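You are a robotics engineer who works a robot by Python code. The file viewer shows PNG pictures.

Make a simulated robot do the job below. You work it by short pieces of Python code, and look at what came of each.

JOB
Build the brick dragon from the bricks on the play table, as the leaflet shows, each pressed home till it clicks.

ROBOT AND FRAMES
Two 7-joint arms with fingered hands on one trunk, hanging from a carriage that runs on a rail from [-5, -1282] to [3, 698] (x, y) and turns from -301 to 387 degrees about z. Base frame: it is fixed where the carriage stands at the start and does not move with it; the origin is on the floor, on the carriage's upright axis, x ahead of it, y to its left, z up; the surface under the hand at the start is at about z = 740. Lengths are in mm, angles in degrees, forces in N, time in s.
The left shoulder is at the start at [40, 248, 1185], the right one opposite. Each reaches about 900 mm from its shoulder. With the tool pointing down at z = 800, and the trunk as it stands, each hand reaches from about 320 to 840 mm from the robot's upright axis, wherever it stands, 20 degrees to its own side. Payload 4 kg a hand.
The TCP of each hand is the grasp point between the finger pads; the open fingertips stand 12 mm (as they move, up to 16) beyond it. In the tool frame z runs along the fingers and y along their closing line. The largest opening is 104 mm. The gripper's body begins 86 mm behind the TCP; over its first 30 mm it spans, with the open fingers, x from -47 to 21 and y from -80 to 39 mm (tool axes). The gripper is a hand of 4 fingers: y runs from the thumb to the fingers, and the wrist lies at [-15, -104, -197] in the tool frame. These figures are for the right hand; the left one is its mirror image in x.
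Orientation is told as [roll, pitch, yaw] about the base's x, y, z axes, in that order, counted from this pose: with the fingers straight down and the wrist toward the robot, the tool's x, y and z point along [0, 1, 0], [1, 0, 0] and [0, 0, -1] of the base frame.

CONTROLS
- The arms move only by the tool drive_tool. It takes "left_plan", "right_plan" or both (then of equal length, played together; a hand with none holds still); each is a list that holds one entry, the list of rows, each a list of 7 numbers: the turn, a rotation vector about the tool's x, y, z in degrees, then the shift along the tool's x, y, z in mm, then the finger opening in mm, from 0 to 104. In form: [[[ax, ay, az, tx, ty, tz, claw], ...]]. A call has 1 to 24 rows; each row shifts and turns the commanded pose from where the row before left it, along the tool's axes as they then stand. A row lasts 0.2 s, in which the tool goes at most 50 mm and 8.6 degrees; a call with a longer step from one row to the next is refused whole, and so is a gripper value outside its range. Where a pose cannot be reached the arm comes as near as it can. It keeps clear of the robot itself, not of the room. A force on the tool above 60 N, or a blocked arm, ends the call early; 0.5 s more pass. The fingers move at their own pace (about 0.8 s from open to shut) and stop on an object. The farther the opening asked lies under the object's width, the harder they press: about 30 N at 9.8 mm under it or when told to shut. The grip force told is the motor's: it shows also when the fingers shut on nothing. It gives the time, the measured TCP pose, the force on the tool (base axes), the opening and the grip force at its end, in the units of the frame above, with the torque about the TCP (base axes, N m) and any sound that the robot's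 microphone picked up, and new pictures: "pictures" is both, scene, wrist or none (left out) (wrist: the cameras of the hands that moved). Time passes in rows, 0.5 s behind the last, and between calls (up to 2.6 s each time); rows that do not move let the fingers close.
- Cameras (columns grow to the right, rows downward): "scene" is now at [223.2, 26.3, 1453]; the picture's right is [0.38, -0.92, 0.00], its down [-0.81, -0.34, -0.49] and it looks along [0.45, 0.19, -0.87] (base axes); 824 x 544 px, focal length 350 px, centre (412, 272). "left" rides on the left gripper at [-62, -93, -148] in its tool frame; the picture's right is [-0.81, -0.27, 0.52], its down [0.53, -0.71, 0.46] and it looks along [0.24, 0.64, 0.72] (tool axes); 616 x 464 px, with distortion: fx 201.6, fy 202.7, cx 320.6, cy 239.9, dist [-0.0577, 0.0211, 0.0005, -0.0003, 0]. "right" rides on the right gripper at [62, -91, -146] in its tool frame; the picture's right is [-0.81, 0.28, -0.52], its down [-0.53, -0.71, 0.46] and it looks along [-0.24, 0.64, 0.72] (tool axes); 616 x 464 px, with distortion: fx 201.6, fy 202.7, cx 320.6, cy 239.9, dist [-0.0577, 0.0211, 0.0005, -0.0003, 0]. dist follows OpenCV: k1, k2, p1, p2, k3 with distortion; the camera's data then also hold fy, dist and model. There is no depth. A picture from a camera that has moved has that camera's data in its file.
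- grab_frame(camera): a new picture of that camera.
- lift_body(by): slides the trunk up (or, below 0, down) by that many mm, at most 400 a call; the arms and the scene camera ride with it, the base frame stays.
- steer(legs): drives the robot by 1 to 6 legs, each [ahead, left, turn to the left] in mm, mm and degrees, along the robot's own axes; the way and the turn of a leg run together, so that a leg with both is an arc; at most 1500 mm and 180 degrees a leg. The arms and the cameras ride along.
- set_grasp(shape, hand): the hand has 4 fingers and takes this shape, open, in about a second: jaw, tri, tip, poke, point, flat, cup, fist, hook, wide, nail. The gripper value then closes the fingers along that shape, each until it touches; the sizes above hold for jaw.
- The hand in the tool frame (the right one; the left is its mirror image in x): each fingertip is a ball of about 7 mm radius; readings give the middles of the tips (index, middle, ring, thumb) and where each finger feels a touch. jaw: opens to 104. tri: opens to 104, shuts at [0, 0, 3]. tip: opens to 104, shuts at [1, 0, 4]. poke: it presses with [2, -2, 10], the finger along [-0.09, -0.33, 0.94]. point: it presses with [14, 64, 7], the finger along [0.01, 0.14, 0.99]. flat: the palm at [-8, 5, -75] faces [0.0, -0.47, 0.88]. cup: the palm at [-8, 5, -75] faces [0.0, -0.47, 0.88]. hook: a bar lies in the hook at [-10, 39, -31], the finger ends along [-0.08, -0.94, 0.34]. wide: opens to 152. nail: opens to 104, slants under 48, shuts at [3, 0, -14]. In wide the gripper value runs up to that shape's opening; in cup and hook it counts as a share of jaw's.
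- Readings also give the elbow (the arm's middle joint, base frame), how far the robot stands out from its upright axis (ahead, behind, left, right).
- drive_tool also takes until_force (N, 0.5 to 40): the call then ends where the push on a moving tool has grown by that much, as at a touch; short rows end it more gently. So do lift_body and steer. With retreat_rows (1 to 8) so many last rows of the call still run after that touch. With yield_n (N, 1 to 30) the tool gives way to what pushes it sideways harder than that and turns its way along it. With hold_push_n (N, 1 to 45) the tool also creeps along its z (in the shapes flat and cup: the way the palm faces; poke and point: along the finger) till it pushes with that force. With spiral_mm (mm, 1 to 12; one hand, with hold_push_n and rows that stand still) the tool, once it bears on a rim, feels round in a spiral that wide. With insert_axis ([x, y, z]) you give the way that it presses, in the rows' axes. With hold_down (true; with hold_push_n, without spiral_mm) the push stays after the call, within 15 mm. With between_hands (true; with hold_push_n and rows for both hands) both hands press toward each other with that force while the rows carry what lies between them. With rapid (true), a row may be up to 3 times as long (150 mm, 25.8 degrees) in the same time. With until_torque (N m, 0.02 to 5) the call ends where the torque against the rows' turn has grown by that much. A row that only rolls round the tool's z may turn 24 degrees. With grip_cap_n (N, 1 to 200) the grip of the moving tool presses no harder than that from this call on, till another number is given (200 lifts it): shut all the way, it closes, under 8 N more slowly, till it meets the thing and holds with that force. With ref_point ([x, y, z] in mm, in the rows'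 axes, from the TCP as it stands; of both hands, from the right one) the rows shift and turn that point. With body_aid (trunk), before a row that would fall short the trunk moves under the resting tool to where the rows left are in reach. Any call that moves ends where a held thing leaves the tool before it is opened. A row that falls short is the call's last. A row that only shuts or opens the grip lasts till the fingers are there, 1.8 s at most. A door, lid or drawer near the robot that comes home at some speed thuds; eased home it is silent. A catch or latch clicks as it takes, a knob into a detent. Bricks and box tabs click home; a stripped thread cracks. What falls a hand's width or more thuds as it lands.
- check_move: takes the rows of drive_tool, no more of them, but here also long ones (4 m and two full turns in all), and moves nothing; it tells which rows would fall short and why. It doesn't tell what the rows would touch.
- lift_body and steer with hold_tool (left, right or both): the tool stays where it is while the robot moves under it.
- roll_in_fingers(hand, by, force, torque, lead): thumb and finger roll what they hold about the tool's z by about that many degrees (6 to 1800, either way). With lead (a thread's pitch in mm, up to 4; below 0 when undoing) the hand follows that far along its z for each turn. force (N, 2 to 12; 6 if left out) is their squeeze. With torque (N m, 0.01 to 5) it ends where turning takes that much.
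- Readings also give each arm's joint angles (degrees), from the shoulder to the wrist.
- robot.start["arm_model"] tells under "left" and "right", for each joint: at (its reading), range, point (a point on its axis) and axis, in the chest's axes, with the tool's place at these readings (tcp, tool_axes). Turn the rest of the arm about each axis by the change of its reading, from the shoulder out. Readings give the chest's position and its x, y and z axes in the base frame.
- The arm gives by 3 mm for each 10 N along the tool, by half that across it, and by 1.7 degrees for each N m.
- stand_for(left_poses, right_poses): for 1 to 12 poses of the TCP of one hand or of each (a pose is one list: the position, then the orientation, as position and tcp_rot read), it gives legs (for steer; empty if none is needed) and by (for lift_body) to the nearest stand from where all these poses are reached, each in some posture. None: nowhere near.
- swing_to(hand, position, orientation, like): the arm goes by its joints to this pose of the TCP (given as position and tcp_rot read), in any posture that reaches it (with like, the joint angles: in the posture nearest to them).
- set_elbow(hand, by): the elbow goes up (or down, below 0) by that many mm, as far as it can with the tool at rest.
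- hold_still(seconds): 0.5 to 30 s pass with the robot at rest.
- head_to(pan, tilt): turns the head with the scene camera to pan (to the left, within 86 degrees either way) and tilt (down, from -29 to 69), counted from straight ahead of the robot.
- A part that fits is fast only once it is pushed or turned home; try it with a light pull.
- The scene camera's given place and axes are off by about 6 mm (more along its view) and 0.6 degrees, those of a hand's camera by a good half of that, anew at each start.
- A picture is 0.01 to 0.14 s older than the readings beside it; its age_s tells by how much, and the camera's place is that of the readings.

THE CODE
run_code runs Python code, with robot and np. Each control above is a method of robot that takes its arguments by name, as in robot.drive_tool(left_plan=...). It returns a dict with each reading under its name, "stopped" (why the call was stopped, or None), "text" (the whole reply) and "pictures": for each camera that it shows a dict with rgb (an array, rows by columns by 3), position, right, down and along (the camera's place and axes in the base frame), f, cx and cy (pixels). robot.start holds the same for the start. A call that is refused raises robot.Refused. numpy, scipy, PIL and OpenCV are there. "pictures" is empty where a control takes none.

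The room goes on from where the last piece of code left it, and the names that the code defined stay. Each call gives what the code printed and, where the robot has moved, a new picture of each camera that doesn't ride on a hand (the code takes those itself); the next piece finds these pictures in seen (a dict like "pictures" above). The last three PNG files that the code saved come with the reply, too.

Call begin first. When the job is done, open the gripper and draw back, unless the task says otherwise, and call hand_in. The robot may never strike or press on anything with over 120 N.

Request:
begin()

```text
The code runs in /workdir/runs/start0.
clock: 0.0
left_position: [436.5, 423.9, 969.5]
left_tcp_rot: [0.0, 0.0, 0.0]
left_wrist_force: [0.4, 0.1, 0.0]
left_moment: [-0.02, 0.02, 0.03]
left_gripper_width: 103.6
left_gripper_force: 0.0
left_shape: jaw
left_fingertips: [[-5.7, 58.2, 2.8], [10.8, 59.3, 4.0], [27.9, 59.5, 0.2], [0.1, -59.6, 1.5]]
left_joint angles: [-18.8, 61.1, 29.4, 128.5, 58.5, -78.1, 21.6]
left_elbow: [20.4, 539.5, 1037.5]
right_position: [530.5, -6.4, 1035.3]
right_tcp_rot: [0.0, 0.0, -0.1]
right_wrist_force: [0.5, 0.3, 0.5]
right_moment: [0.03, 0.01, 0.0]
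right_gripper_width: 103.8
right_gripper_force: 0.0
right_shape: jaw
right_fingertips: [[6.7, 57.9, 3.3], [-11.2, 58.5, 3.6], [-27.9, 58.5, -0.2], [0.1, -58.8, 2.1]]
right_joint angles: [40.3, -9.6, -30.1, 107.5, -7.2, -115.0, 27.8]
right_elbow: [266.0, -177.5, 957.7]
trunk travel left (down, up): [-307.0, 456.0]
robot x, y, heading: [-0.2, -1.0, -0.1]
stands out: [606.0, 94.0, 618.0, 313.0]
chest position: [-0.2, 0.4, 1184.2]
chest axes: [[1.0, 0.0, 0.0], [0.0, 1.0, 0.0], [0.0, 0.0, 1.0]]
head pan, tilt: [22.6, 60.9]
at 0 s; pictures: scene
```

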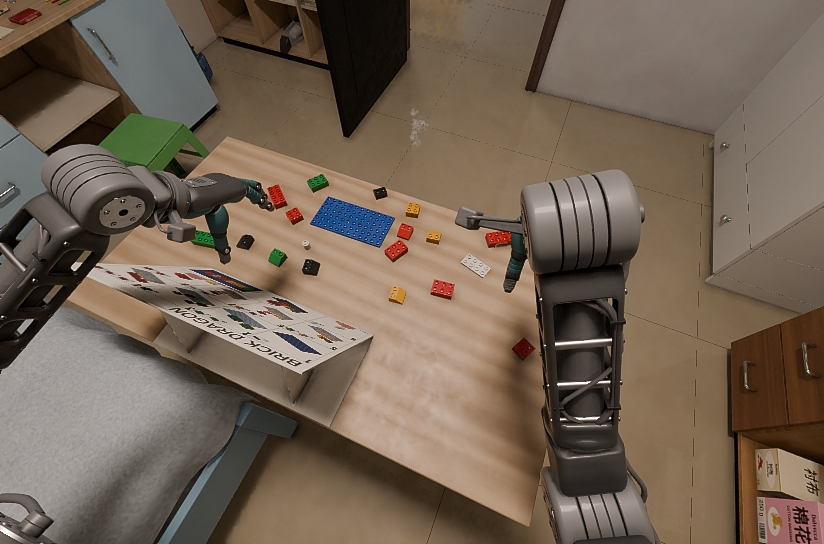

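```python
import numpy as np, cv2, os, json
from PIL import Image
print(os.getcwd())
for k,v in robot.start.items():
    if k not in ('pictures','text'): print(k, v)
for c in ['scene','left','right']:
    r=robot.grab_frame(camera=c)
    p=r['pictures'][c]
    print(c,{k:v for k,v in p.items() if k!='rgb'})
    im=Image.fromarray(p['rgb']); im=im.resize((im.width*2,im.height*2),Image.LANCZOS); im.save(f'{c}.png')
```

```text
/workdir/runs/start0
stopped None
clock 0.0
left_position [436.5, 423.9, 969.5]
left_tcp_rot [0.0, 0.0, 0.0]
left_wrist_force [0.4, 0.1, 0.0]
left_moment [-0.02, 0.02, 0.03]
left_gripper_width 103.6
left_gripper_force 0.0
left_shape jaw
left_fingertips [[-5.7, 58.2, 2.8], [10.8, 59.3, 4.0], [27.9, 59.5, 0.2], [0.1, -59.6, 1.5]]
left_joint angles [-18.8, 61.1, 29.4, 128.5, 58.5, -78.1, 21.6]
left_elbow [20.4, 539.5, 1037.5]
right_position [530.5, -6.4, 1035.3]
right_tcp_rot [0.0, 0.0, -0.1]
right_wrist_force [0.5, 0.3, 0.5]
right_moment [0.03, 0.01, 0.0]
right_gripper_width 103.8
right_gripper_force 0.0
right_shape jaw
right_fingertips [[6.7, 57.9, 3.3], [-11.2, 58.5, 3.6], [-27.9, 58.5, -0.2], [0.1, -58.8, 2.1]]
right_joint angles [40.3, -9.6, -30.1, 107.5, -7.2, -115.0, 27.8]
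right_elbow [266.0, -177.5, 957.7]
trunk travel left (down, up) [-307.0, 456.0]
robot x, y, heading [-0.2, -1.0, -0.1]
stands out [606.0, 94.0, 618.0, 313.0]
chest position [-0.2, 0.4, 1184.2]
chest axes [[1.0, 0.0, 0.0], [0.0, 1.0, 0.0], [0.0, 0.0, 1.0]]
head pan, tilt [22.6, 60.9]
arm_model {'left': {'at': [-18.82, 61.08, 29.38, 128.54, 58.46, -78.12, 21.57], 'range': [[-66.0, 170.0], [-23.0, 147.0], [-147.0, 147.0], [2.0, 144.0], [-164.0, 164.0], [-115.0, 115.0], [-172.0, 172.0]], 'point': [[40.0, 176.5, 0.0], [40.0, 248.3, 0.0], [24.8, 333.5, -44.5], [19.0, 539.6, -144.7], [129.4, 524.7, -110.2], [332.8, 438.7, -18.5], [365.9, 438.8, -62.5]], 'axis': [[0.0, -1.0, 0.0], [0.9466, 0.0, -0.3225], [0.156, -0.8753, 0.4578], [0.2184, -0.4214, -0.8802], [-0.8507, 0.3597, -0.3833], [-0.2933, -0.9299, -0.2218], [-0.602, -0.0006, 0.7985]], 'slides': [False, False, False, False, False, False, False], 'tcp': [437.3, 423.9, -215.8], 'tool_axes': [[-0.0003, 1.0, 0.0006], [1.0, 0.0003, 0.0003], [0.0003, 0.0006, -1.0]]}, 'right': {'at': [40.34, -9.59, -30.15, 107.47, -7.24, -115.04, 27.76], 'range': [[-66.0, 170.0], [-23.0, 147.0], [-147.0, 147.0], [2.0, 144.0], [-164.0, 164.0], [-115.0, 115.0], [-172.0, 172.0]], 'point': [[40.0, -176.5, 0.0], [40.0, -248.3, 0.0], [102.1, -232.1, -73.1], [265.7, -179.0, -224.7], [333.4, -122.0, -148.7], [425.5, -21.1, 47.4], [458.6, -21.1, 3.5]], 'axis': [[0.0, -1.0, 0.0], [-0.7622, 0.0, -0.6473], [0.6383, 0.1665, -0.7516], [0.476, -0.8527, 0.2153], [0.3855, 0.4224, 0.8204], [0.3726, -0.8846, 0.2804], [0.6017, 0.0003, -0.7987]], 'slides': [False, False, False, False, False, False, False], 'tcp': [529.9, -6.0, -149.9], 'tool_axes': [[-0.0007, 1.0, -0.0002], [1.0, 0.0007, -0.0002], [-0.0002, -0.0002, -1.0]]}}
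scene {'position': array([ 223.2,   26.3, 1453. ]), 'right': array([ 0.3843, -0.9232,  0.    ]), 'down': array([-0.8069, -0.3359, -0.4859]), 'along': array([ 0.4486,  0.1868, -0.874 ]), 'f': 350.1, 'cx': 412.0, 'cy': 272.0, 'age_s': 0.029}
left {'position': array([ 344.2,  361.9, 1116.1]), 'right': array([-0.2744, -0.8102, -0.518 ]), 'down': array([-0.7135,  0.5327, -0.4552]), 'along': array([ 0.6447,  0.2446, -0.7243]), 'f': 201.6, 'cx': 320.6, 'cy': 239.9, 'fy': 202.7, 'dist': array([-0.0577,  0.0211,  0.0005, -0.0003,  0.    ]), 'model': 'radial', 'age_s': 0.036}
right {'position': array([ 439. ,   56.4, 1182.2]), 'right': array([ 0.2761, -0.8099,  0.5175]), 'down': array([-0.7115, -0.5342, -0.4565]), 'along': array([ 0.6462, -0.2421, -0.7238]), 'f': 201.6, 'cx': 320.6, 'cy': 239.9, 'fy': 202.7, 'dist': array([-0.0577,  0.0211,  0.0005, -0.0003,  0.    ]), 'model': 'radial', 'age_s': 0.021}
at 0 s; pictures: scene.png, left.png, right.png
```

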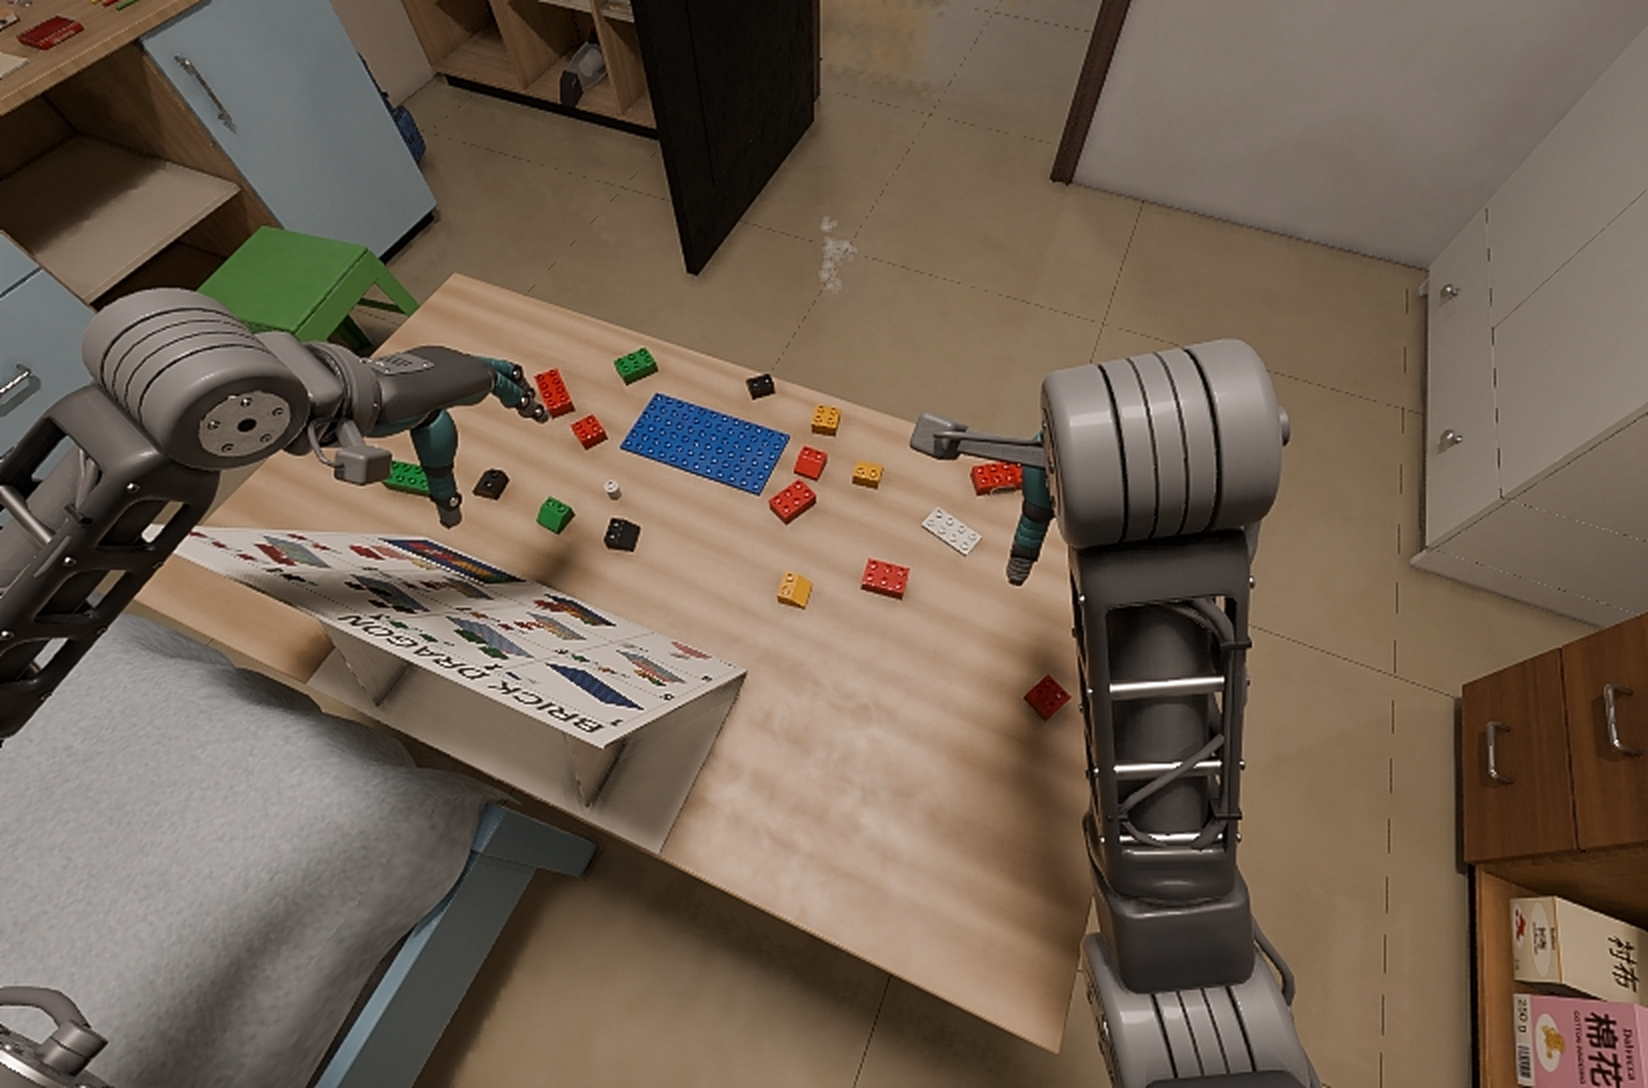

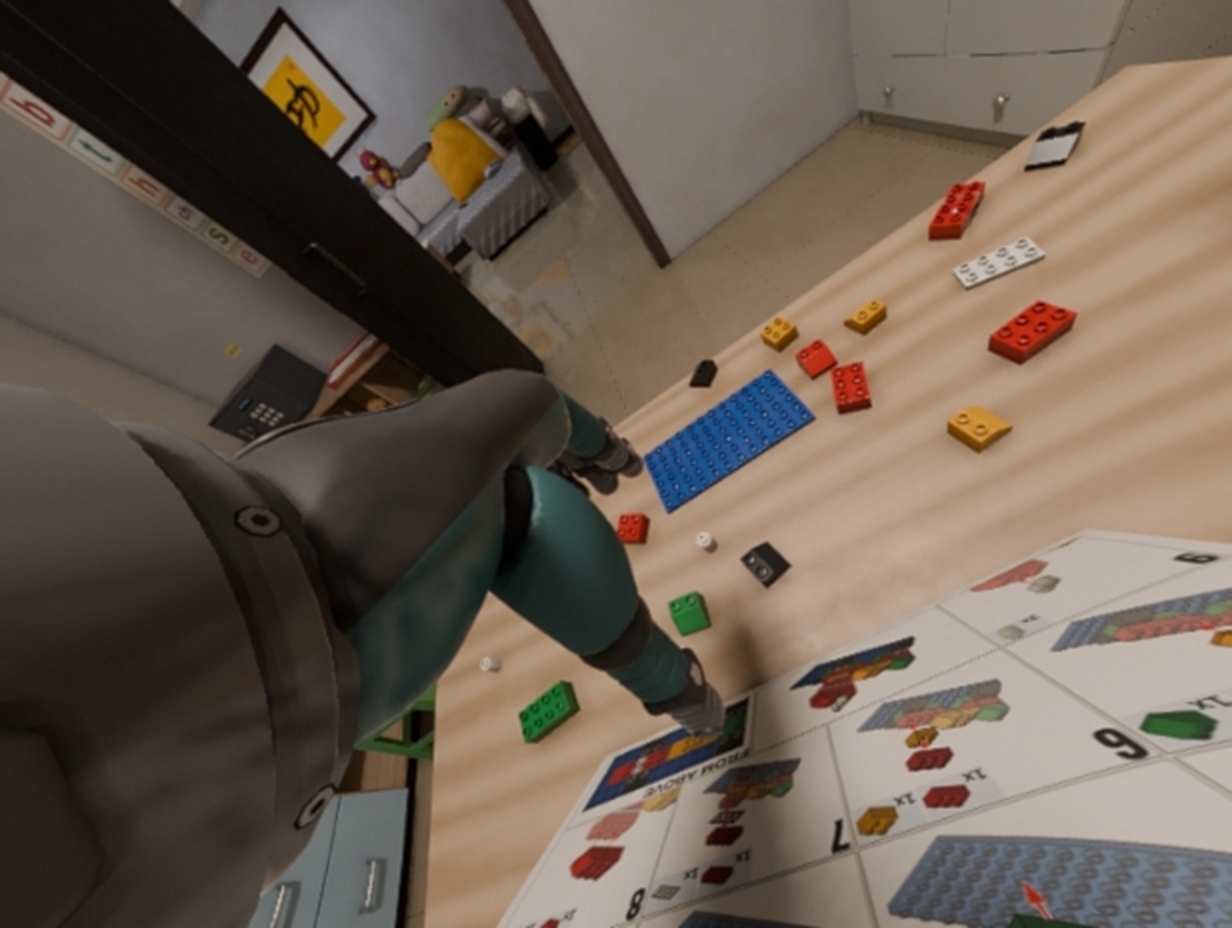

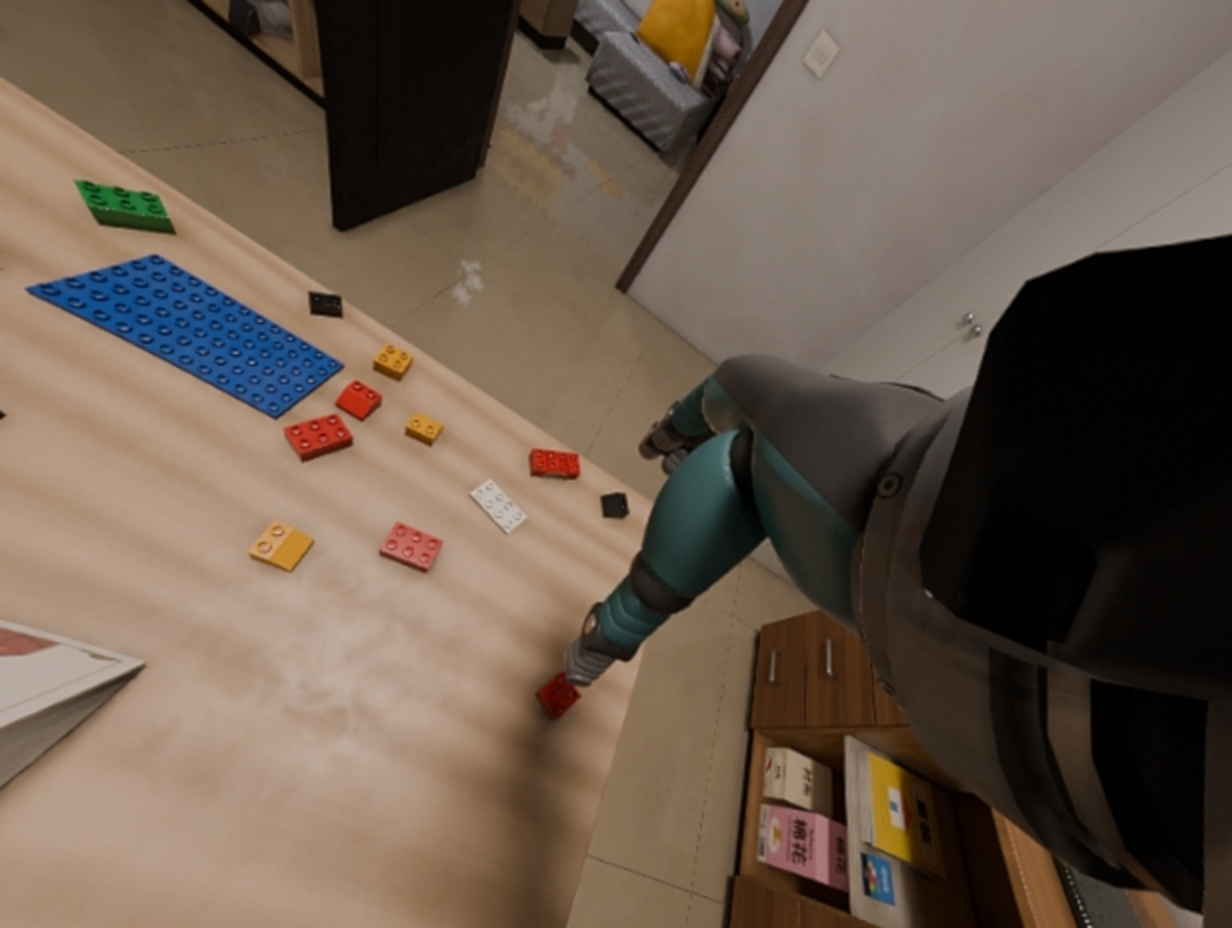

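```python
lib = r'''
import numpy as np, cv2, os, json, pickle
from PIL import Image
from scipy.spatial.transform import Rotation as Rot
R0=np.array([[0,1,0],[1,0,0],[0,0,-1]],float).T
def rpy2R(o): return Rot.from_euler('xyz',o,degrees=True).as_matrix()@R0
def R2rpy(R): return Rot.from_matrix(R@R0.T).as_euler('xyz',degrees=True)
def camR(p): return np.array([p['right'],p['down'],p['along']],float)
def camK(p): return np.array([[p['f'],0,p['cx']],[0,p.get('fy',p['f']),p['cy']],[0,0,1.]])
def camD(p): return np.array(p.get('dist',np.zeros(5)),float)
def proj(p,X):
    X=np.asarray(X,float); sh=X.shape[:-1]; X=X.reshape(-1,3)
    c=(X-np.array(p['position']))@camR(p).T
    z=np.maximum(c[:,2],1e-3)
    x=c[:,0]/z;y=c[:,1]/z
    k1,k2,p1,p2,k3=camD(p); r2=x*x+y*y
    f=1+k1*r2+k2*r2*r2+k3*r2**3
    xd=x*f+2*p1*x*y+p2*(r2+2*x*x); yd=y*f+p1*(r2+2*y*y)+2*p2*x*y
    K=camK(p)
    return np.stack([K[0,0]*xd+K[0,2],K[1,1]*yd+K[1,2]],-1).reshape(sh+(2,))
def ray(p,uv):
    uv=np.asarray(uv,float).reshape(-1,1,2)
    n=cv2.undistortPointsIter(uv,camK(p),camD(p),None,None,(3,50,1e-9)).reshape(-1,2)
    d=np.c_[n,np.ones(len(n))]@camR(p)
    return d/np.linalg.norm(d,axis=1)[:,None]
def onz(p,uv,z):
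    d=ray(p,uv); o=np.array(p['position'])
    return o+d*((z-o[2])/d[:,2])[:,None]
def tri(obs):
    A=np.zeros((3,3));b=np.zeros(3)
    for p,uv in obs:
        d=ray(p,uv)[0];M=np.eye(3)-np.outer(d,d);A+=M;b+=M@np.array(p['position'])
    X=np.linalg.solve(A,b)
    return X,[np.round(proj(p,X)-uv,1) for p,uv in obs]
def rect(p,O,U,V,w,h,s=2,interp=cv2.INTER_CUBIC):
    # image: col along U, row along V, s px per mm
    i,j=np.meshgrid((np.arange(int(w*s))+.5)/s,(np.arange(int(h*s))+.5)/s)
    X=np.array(O,float)+i[...,None]*np.array(U,float)+j[...,None]*np.array(V,float)
    m=proj(p,X).astype(np.float32)
    return cv2.remap(p['rgb'],m[...,0],m[...,1],interp)
def top(p,x0,x1,y0,y1,z,s=2,grid=50):
    # up = +x, right = -y
    im=rect(p,[x1,y1,z],[0,-1,0],[-1,0,0],y1-y0,x1-x0,s).copy()
    if grid:
        for x in np.arange(np.ceil(x0/grid)*grid,x1,grid):
            r=int((x1-x)*s); cv2.line(im,(0,r),(12,r),(0,255,255),1); cv2.putText(im,str(int(x)),(14,r+4),0,0.4,(0,255,255),1)
            for y in np.arange(np.ceil(y0/grid)*grid,y1,grid):
                cv2.drawMarker(im,(int((y1-y)*s),r),(0,255,255),cv2.MARKER_CROSS,5,1)
        for y in np.arange(np.ceil(y0/grid)*grid,y1,grid):
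            c=int((y1-y)*s); cv2.line(im,(c,0),(c,12),(0,255,255),1); cv2.putText(im,str(int(y)),(c-12,24),0,0.4,(0,255,255),1)
    return im
def save(name,im,k=1):
    im=Image.fromarray(np.ascontiguousarray(im))
    if k!=1: im=im.resize((int(im.width*k),int(im.height*k)),Image.LANCZOS)
    im.save(name if name.endswith('.png') else name+'.png')
def crop(p,u0,v0,u1,v1,k=4):
    im=p['rgb'][v0:v1,u0:u1]
    return cv2.resize(im,None,fx=k,fy=k,interpolation=cv2.INTER_CUBIC)
'''
open('lib.py','w').write(lib); exec(lib)
np.set_printoptions(precision=2,suppress=True,linewidth=160)
def grab(c):
    return robot.grab_frame(camera=c)['pictures'][c]
S0=grab('scene');L0=grab('left');R0p=grab('right')
# plate corners
print(tri([(S0,(329,196.5)),(L0,(321.5,228.5)),(R0p,(77,127))]))
print(tri([(S0,(379.5,246.5)),(L0,(407.5,208.5)),(R0p,(138,208))]))
print(tri([(S0,(394.5,217.5)),(L0,(385,185)),(R0p,(172,183))]))
print('leaflet corner',tri([(S0,(373,335.5)),(L0,(542,265)),(R0p,(72,332))]))
save('top',top(S0,100,900,-300,900,740,1.3))
```

```text
(array([714.76, 474.24, 743.09]), [array([-2.1, -1. ]), array([-0.7, -1.7]), array([2.2, 4.6])])
(array([623.33, 281.3 , 744.46]), [array([-1.3, -1.1]), array([-2.8, -2.6]), array([-0. ,  5.6])])
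(array([716.74, 283.31, 744.47]), [array([-1.3, -0.8]), array([-1.7, -1.8]), array([0.5, 3.9])])
leaflet corner (array([417.3 , 198.25, 743.91]), [array([-0.9, -1.8]), array([-7.8, -3.8]), array([-4.1, 10.2])])
at 0 s; pictures: top.png
```

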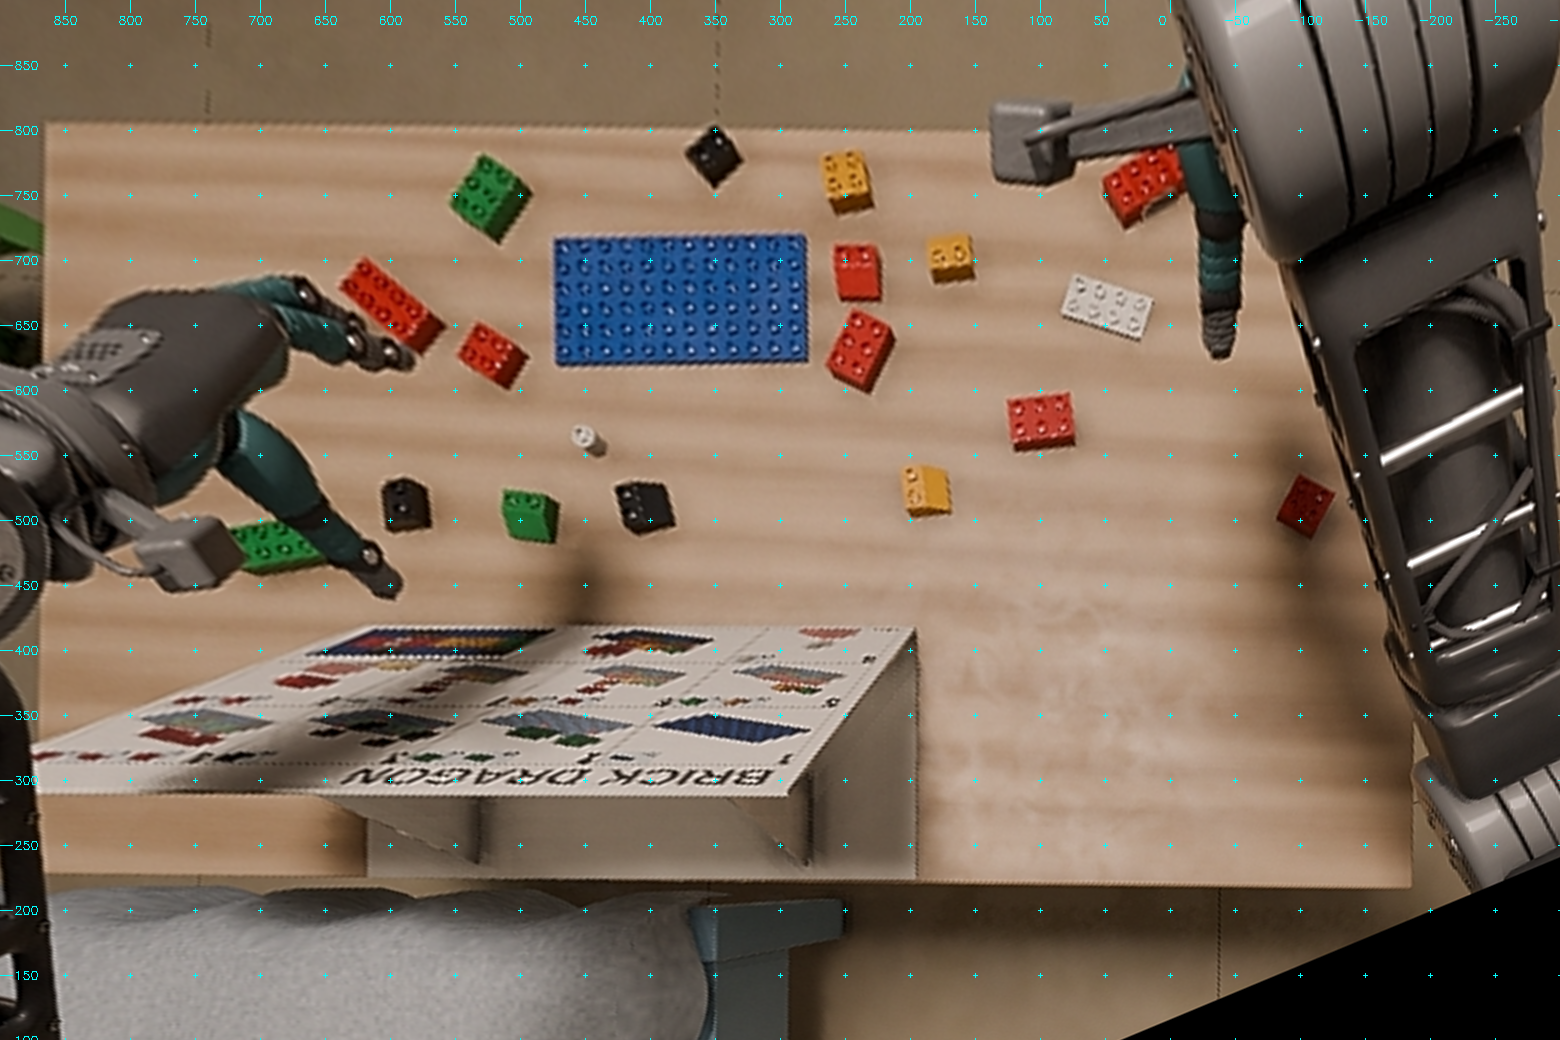

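```python
lib2 = r'''
ST={}
def upd(r):
    for k,v in r.items():
        if k not in('pictures',): ST[k]=v
    return r
def pose(h): return np.array(ST[h+'_position'],float), rpy2R(ST[h+'_tcp_rot'])
def rows_to(P0,Ra,P1,Rb,g,step=40,astep=8,n=None):
    rv=Rot.from_matrix(Ra.T@Rb).as_rotvec()
    if n is None: n=int(max(1,np.ceil(np.linalg.norm(P1-P0)/step),np.ceil(np.degrees(np.linalg.norm(rv))/astep)))
    rows=[];R=Ra.copy();d=(P1-P0)/n
    for i in range(n):
        rows.append([*map(float,np.degrees(rv/n)),*map(float,R.T@d),float(g)])
        R=R@Rot.from_rotvec(rv/n).as_matrix()
    return rows
AM=robot.start['arm_model']
def fk(h,q,chest=None,axes=None):
    m=AM[h];T=np.eye(4);pts=[]
    for i in range(7):
        a=np.array(m['axis'][i],float);a/=np.linalg.norm(a);p=np.array(m['point'][i],float)
        pts.append(T[:3,:3]@p+T[:3,3])
        Ri=Rot.from_rotvec(a*np.radians(q[i]-m['at'][i])).as_matrix()
        Ti=np.eye(4);Ti[:3,:3]=Ri;Ti[:3,3]=p-Ri@p
        T=T@Ti
    P=T[:3,:3]@np.array(m['tcp'])+T[:3,3];R=T[:3,:3]@np.array(m['tool_axes']).T
    c=np.array(ST['chest position'] if chest is None else chest,float);A=np.array(ST['chest axes'] if axes is None else axes,float).T
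    return A@P+c,A@R,np.array(pts)@A.T+c
'''
open('lib2.py','w').write(lib2); exec(lib2)
upd(robot.start)
print(fk('left',ST['left_joint angles']))
P,R=pose('left')
for tgt,o in [([600,430,1000],[0,0,-90]),([600,430,1000],[0,0,-120]),([560,430,1000],[0,0,-140])]:
    rows=rows_to(P,R,np.array(tgt,float),rpy2R(o),104)
    r=robot.check_move(left_plan=[rows]); print(len(rows),r)
```

```text
(array([437.3 , 424.46, 968.65]), array([[-0.,  1.,  0.],
       [ 1.,  0., -0.],
       [-0.,  0., -1.]]), array([[  39.8 ,  176.9 , 1184.2 ],
       [  39.8 ,  248.7 , 1184.2 ],
       [  24.63,  333.92, 1139.72],
       [  18.88,  540.05, 1039.6 ],
       [ 129.28,  525.22, 1074.13],
       [ 332.7 ,  439.33, 1165.89],
       [ 365.82,  439.42, 1121.9 ]]))
12 {'stopped': None, 'text': 'every row is in reach\nleft fingertips at the last pose, as now bent (base frame): [[595.0, 372.0, 996.0], [612.0, 371.0, 995.0], [629.0, 370.0, 999.0], [601.0, 489.0, 997.0]]', 'every row is in reach': '', 'left fingertips at the last pose, as now bent (base frame)': [[595.0, 372.0, 996.0], [612.0, 371.0, 995.0], [629.0, 370.0, 999.0], [601.0, 489.0, 997.0]], 'pictures': {}}
15 {'stopped': None, 'text': 'every row is in reach\nleft fingertips at the last pose, as now bent (base frame): [[567.0, 383.0, 996.0], [581.0, 373.0, 995.0], [595.0, 364.0, 999.0], [630.0, 481.0, 997.0]]', 'every row is in reach': '', 'left fingertips at the last pose, as now bent (base frame)': [[567.0, 383.0, 996.0], [581.0, 373.0, 995.0], [595.0, 364.0, 999.0], [630.0, 481.0, 997.0]], 'pictures': {}}
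18 {'stopped': None, 'text': 'every row is in reach\nleft fingertips at the last pose, as now bent (base frame): [[513.0, 397.0, 997.0], [523.0, 384.0, 996.0], [533.0, 370.0, 1000.0], [606.0, 468.0, 998.0]]', 'every row is in reach': '', 'left fingertips at the last pose, as now bent (base frame)': [[513.0, 397.0, 997.0], [523.0, 384.0, 996.0], [533.0, 370.0, 1000.0], [606.0, 468.0, 998.0]], 'pictures': {}}
at 0 s; pictures: scene
```

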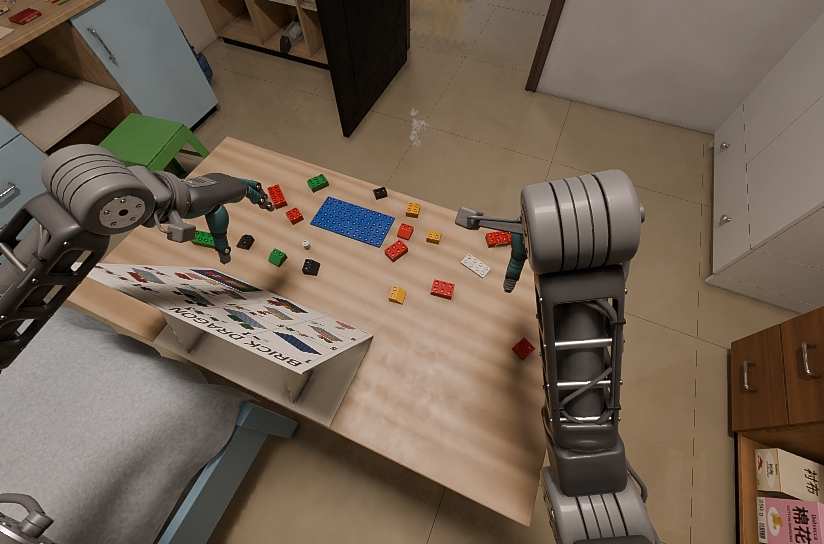

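```python
lib3 = r'''
def brief(r,h):
    print(h,'P',r[h+'_position'],'o',r[h+'_tcp_rot'],'F',r[h+'_wrist_force'],'M',r[h+'_moment'],'w',r[h+'_gripper_width'],'gf',r[h+'_gripper_force'],'stop',r['stopped'])
    extra={k:v for k,v in r.items() if not(k.startswith('left_') or k.startswith('right_')) and k not in ('text','pictures','stopped','clock','trunk travel left (down, up)','robot x, y, heading','stands out','chest position','chest axes','head pan, tilt')}
    extra.update({k:v for k,v in r.items() if k.startswith(h+'_') and k[len(h)+1:] not in ('position','tcp_rot','wrist_force','moment','gripper_width','gripper_force','shape','fingertips','joint angles','elbow')})
    if extra: print('   ',extra)
GR={'left':104,'right':104}
def drive(h,rows,quiet=False,**kw):
    r=upd(robot.drive_tool(**{h+'_plan':[rows]},**kw)); GR[h]=rows[-1][6]
    if not quiet or r['stopped']: brief(r,h)
    return r
def goto(h,P1,o,g=None,step=40,astep=8,check=True,quiet=False,**kw):
    P,R=pose(h); Rb=rpy2R(o) if np.ndim(o)==1 else o
    g=GR[h] if g is None else g
    rows=rows_to(P,R,np.array(P1,float),Rb,g,step,astep)
    if check and len(rows)<=24:
        c=robot.check_move(**{h+'_plan':[rows]})
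        if 'every row is in reach' not in c['text']:
            print('CHECK:',c['text']); raise RuntimeError('out of reach')
    while rows:
        r=drive(h,rows[:24],quiet=quiet,**kw); rows=rows[24:]
        if r['stopped']: break
    return r
def arm(h):
    P,R,pts=fk(h,ST[h+'_joint angles']); print(h,'q',ST[h+'_joint angles'],'elbow',pts[3].round(),'wrist',pts[5].round(),'chest',ST['chest position'],ST['robot x, y, heading'])
'''
open('lib3.py','w').write(lib3); exec(lib3)
r=upd(robot.lift_body(by=130)); brief(r,'left')
r=goto('left',[560,430,1060],[0,0,-130]); arm('left')
print(r['text'])
p=grab('left'); save('left',p['rgb'],2); print(p['position'],p['along'])
```

```text
left P [437.2, 423.6, 1097.7] o [0.0, 0.0, 0.0] F [0.3, 0.4, -0.5] M [-0.01, -0.01, -0.01] w 103.6 gf 0.1 stop None
left P [561.0, 428.8, 1062.3] o [0.1, 0.0, -130.1] F [0.0, 0.2, -0.2] M [-0.03, 0.0, -0.01] w 103.6 gf 0.1 stop None
    {"left joints allow a turn about the tool's z of": [40.0, -290.0]}
left q [75.0, 43.4, -65.4, 42.8, 101.5, -115.4, -126.1] elbow [ 290.  451. 1260.] wrist [ 640.  500. 1260.] chest [0.6, 0.2, 1313.8] [-0.2, -1.0, -0.1]
clock: 6.1
left_position: [561.0, 428.8, 1062.3]
left_tcp_rot: [0.1, 0.0, -130.1]
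left_wrist_force: [0.0, 0.2, -0.2]
left_moment: [-0.03, 0.0, -0.01]
left_gripper_width: 103.6
left_gripper_force: 0.1
left_shape: jaw
left_fingertips: [[-5.7, 58.2, 2.8], [10.8, 59.3, 4.0], [27.9, 59.5, 0.2], [0.1, -59.6, 1.5]]
left_joint angles: [75.0, 43.4, -65.4, 42.8, 101.5, -115.4, -126.1]
left_elbow: [287.8, 451.9, 1261.3]
right_position: [529.2, -5.9, 1166.0]
right_tcp_rot: [0.0, 0.0, -0.1]
right_wrist_force: [-1.0, -0.5, 0.4]
right_moment: [0.02, 0.0, 0.01]
right_gripper_width: 103.8
right_gripper_force: 0.1
right_shape: jaw
right_fingertips: [[6.7, 57.9, 3.3], [-11.2, 58.5, 3.6], [-27.9, 58.5, -0.2], [0.1, -58.8, 2.1]]
right_joint angles: [40.5, -9.7, -30.0, 107.4, -7.3, -115.2, 27.6]
right_elbow: [264.8, -176.9, 1086.5]
left joints allow a turn about the tool's z of: [40.0, -290.0]
trunk travel left (down, up): [-437.0, 326.0]
robot x, y, heading: [-0.2, -1.0, -0.1]
stands out: [690.0, 94.0, 570.0, 313.0]
chest position: [0.6, 0.2, 1313.8]
chest axes: [[1.0, 0.0001, -0.0002], [-0.0001, 1.0, 0.0001], [0.0002, -0.0001, 1.0]]
head pan, tilt: [22.6, 60.9]
[ 570.7  540.7 1208.6] [-0.22 -0.65 -0.72]
at 6 s; pictures: scene, left.png
```

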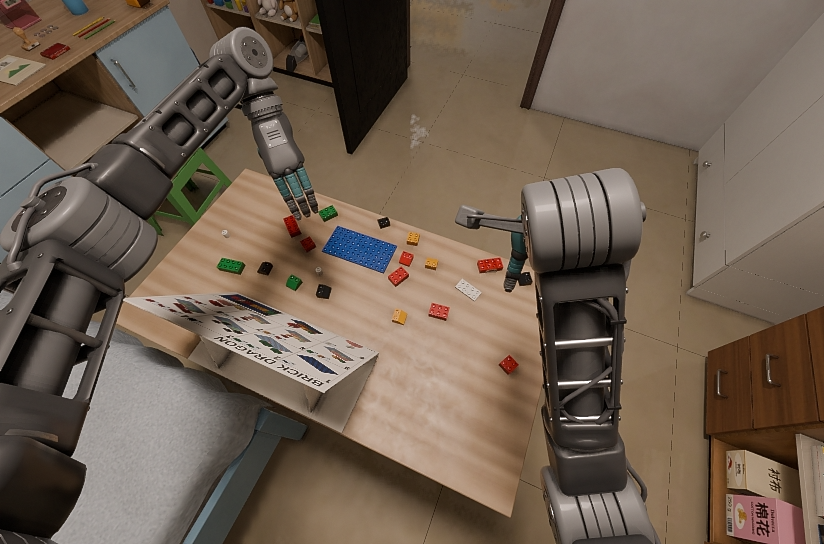

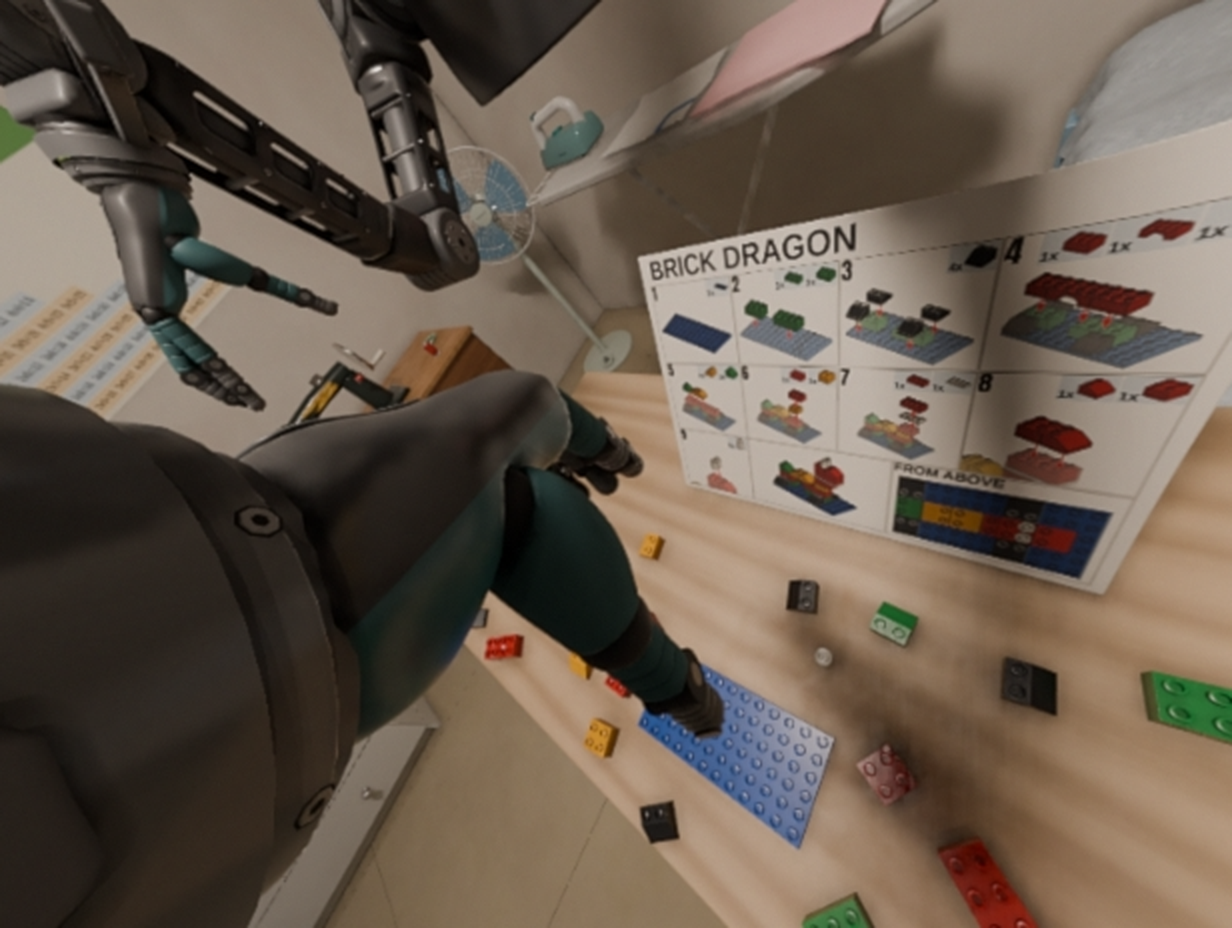

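```python
La=p; S1=seen['scene']
print(tri([(La,(319.5,128)),(S1,(325,393))]))
print(tri([(La,(343.5,241.5)),(S1,(378.5,352.5))]))
print(tri([(La,(552,296.5)),(S1,(238,293.5))]))
r=goto('left',[520,400,930],[0,0,-130],g=15); arm('left')
p=grab('left'); save('left',p['rgb'],2); print(p['position'],p['along'])
Lb=p
LO=np.array([266,196,1000.]);LU=np.array([0,1,0.]);LV=np.array([0.5,0,-0.866])
save('leaf',rect(p,LO-10*LU-10*LV,LU,LV,440,320,3.5))
```

```text
(array([ 260.72,  196.7 , 1001.73]), [array([-1.6,  1.6]), array([-2.8,  1.4])])
(array([413.29, 198.13, 737.18]), [array([-1.1,  0.8]), array([-1.4,  1. ])])
(array([414.04, 624.32, 729.66]), [array([-7.1,  2.1]), array([-3.8,  0.4])])
left P [518.2, 402.0, 928.8] o [-0.3, 0.2, -130.0] F [-0.7, 0.0, -0.5] M [-0.04, -0.03, 0.01] w 19.6 gf 2.9 stop None
    {"left joints allow a turn about the tool's z of": [60.0, -280.0]}
left q [59.4, 47.6, -65.9, 54.7, 102.8, -101.0, -125.5] elbow [ 253.  469. 1203.] wrist [ 598.  472. 1127.] chest [0.9, 0.2, 1314.1] [-0.2, -1.0, -0.1]
[ 530.3  511.6 1077.5] [-0.23 -0.65 -0.73]
at 8 s; pictures: scene, left.png, leaf.png
```

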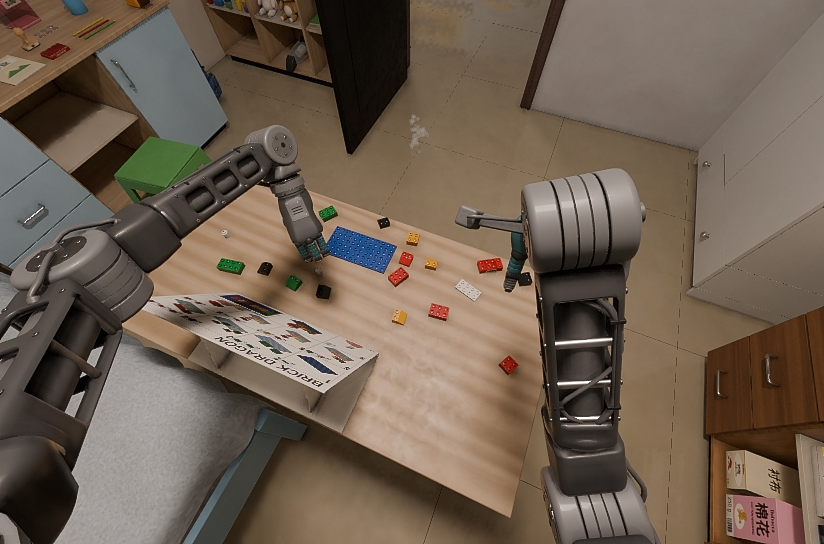

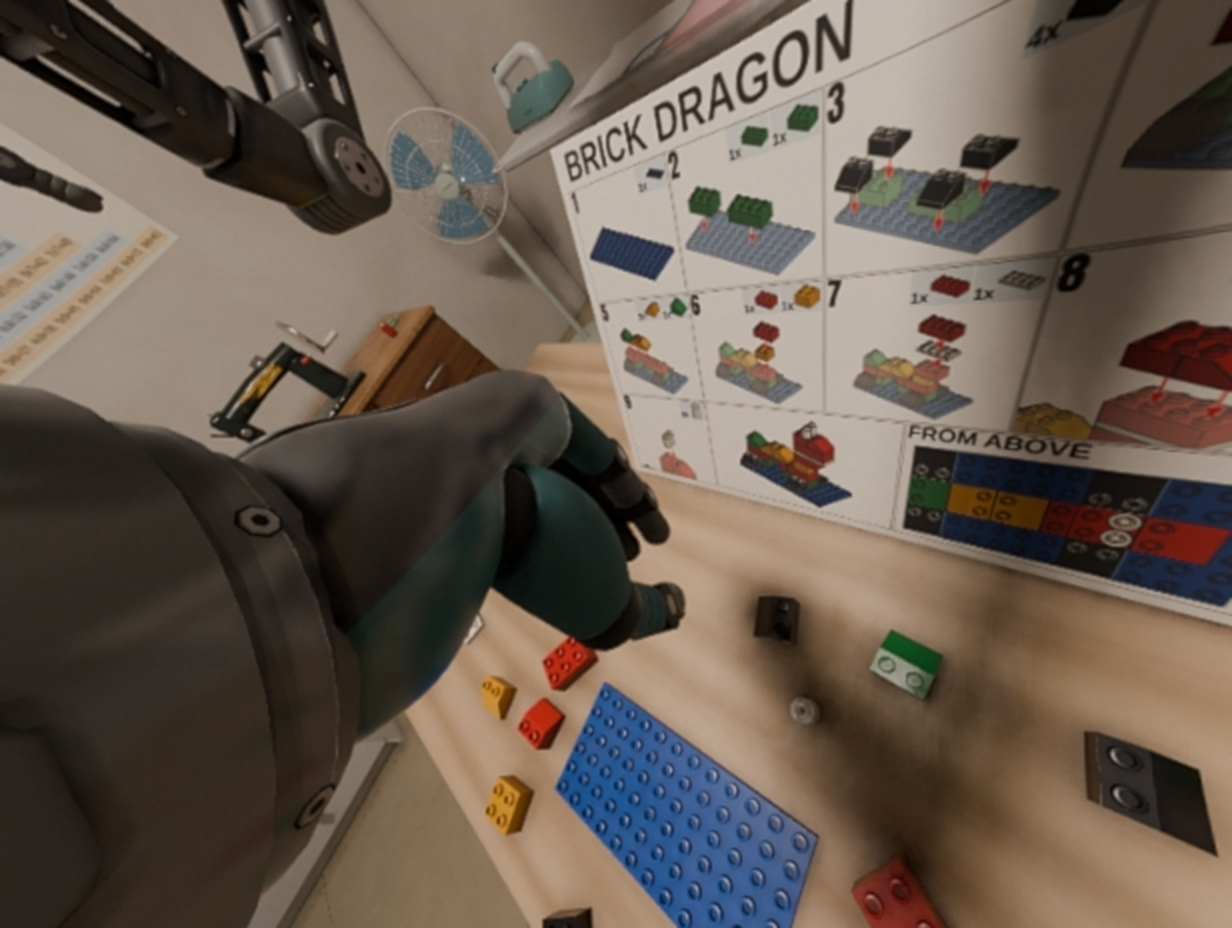

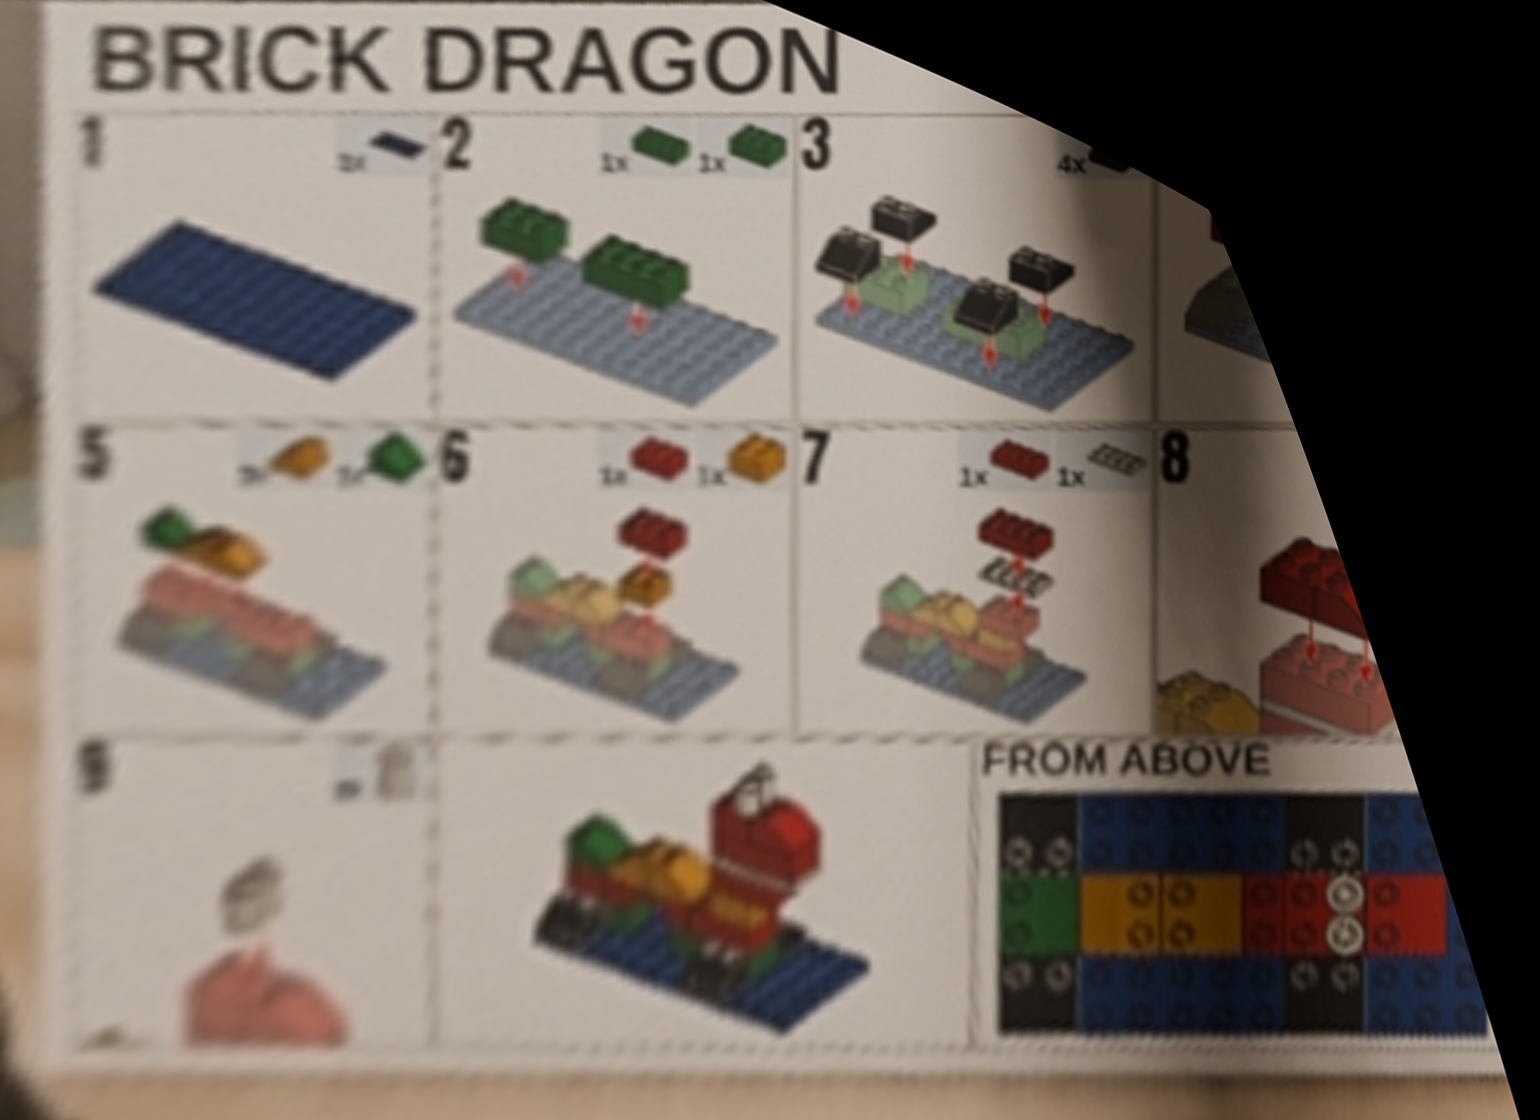

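```python
LO=np.array([262,196,1000.])
LP=[]
for y in [470,380,290,200]:
    r=goto('left',[470,y,880],[0,0,-140],quiet=True); arm('left')
    p=grab('left'); LP.append(p)
    if r['stopped']: break
for i,p in enumerate(LP):
    save(f'leaf{i}',rect(p,LO-10*LU-10*LV,LU,LV,440,320,3.5))
```

```text
left q [54.7, 51.0, -68.8, 50.8, 99.9, -100.9, -143.9] elbow [ 232.  482. 1196.] wrist [ 561.  525. 1075.] chest [0.5, 0.0, 1317.7] [-0.2, -1.0, -0.1]
left q [51.6, 51.0, -66.8, 66.4, 100.5, -96.9, -129.3] elbow [ 225.  483. 1187.] wrist [ 558.  435. 1079.] chest [0.4, -0.1, 1317.7] [-0.2, -1.0, -0.1]
left q [52.0, 46.2, -68.1, 73.0, 100.4, -93.4, -118.5] elbow [ 241.  463. 1176.] wrist [ 561.  348. 1081.] chest [0.5, 0.1, 1317.5] [-0.2, -1.0, -0.1]
left q [52.9, 38.6, -70.1, 75.7, 99.0, -89.8, -108.9] elbow [ 263.  428. 1160.] wrist [ 560.  256. 1077.] chest [-0.1, -0.1, 1315.2] [-0.2, -1.0, -0.1]
at 12 s; pictures: scene, leaf1.png, leaf2.png, leaf3.png
```

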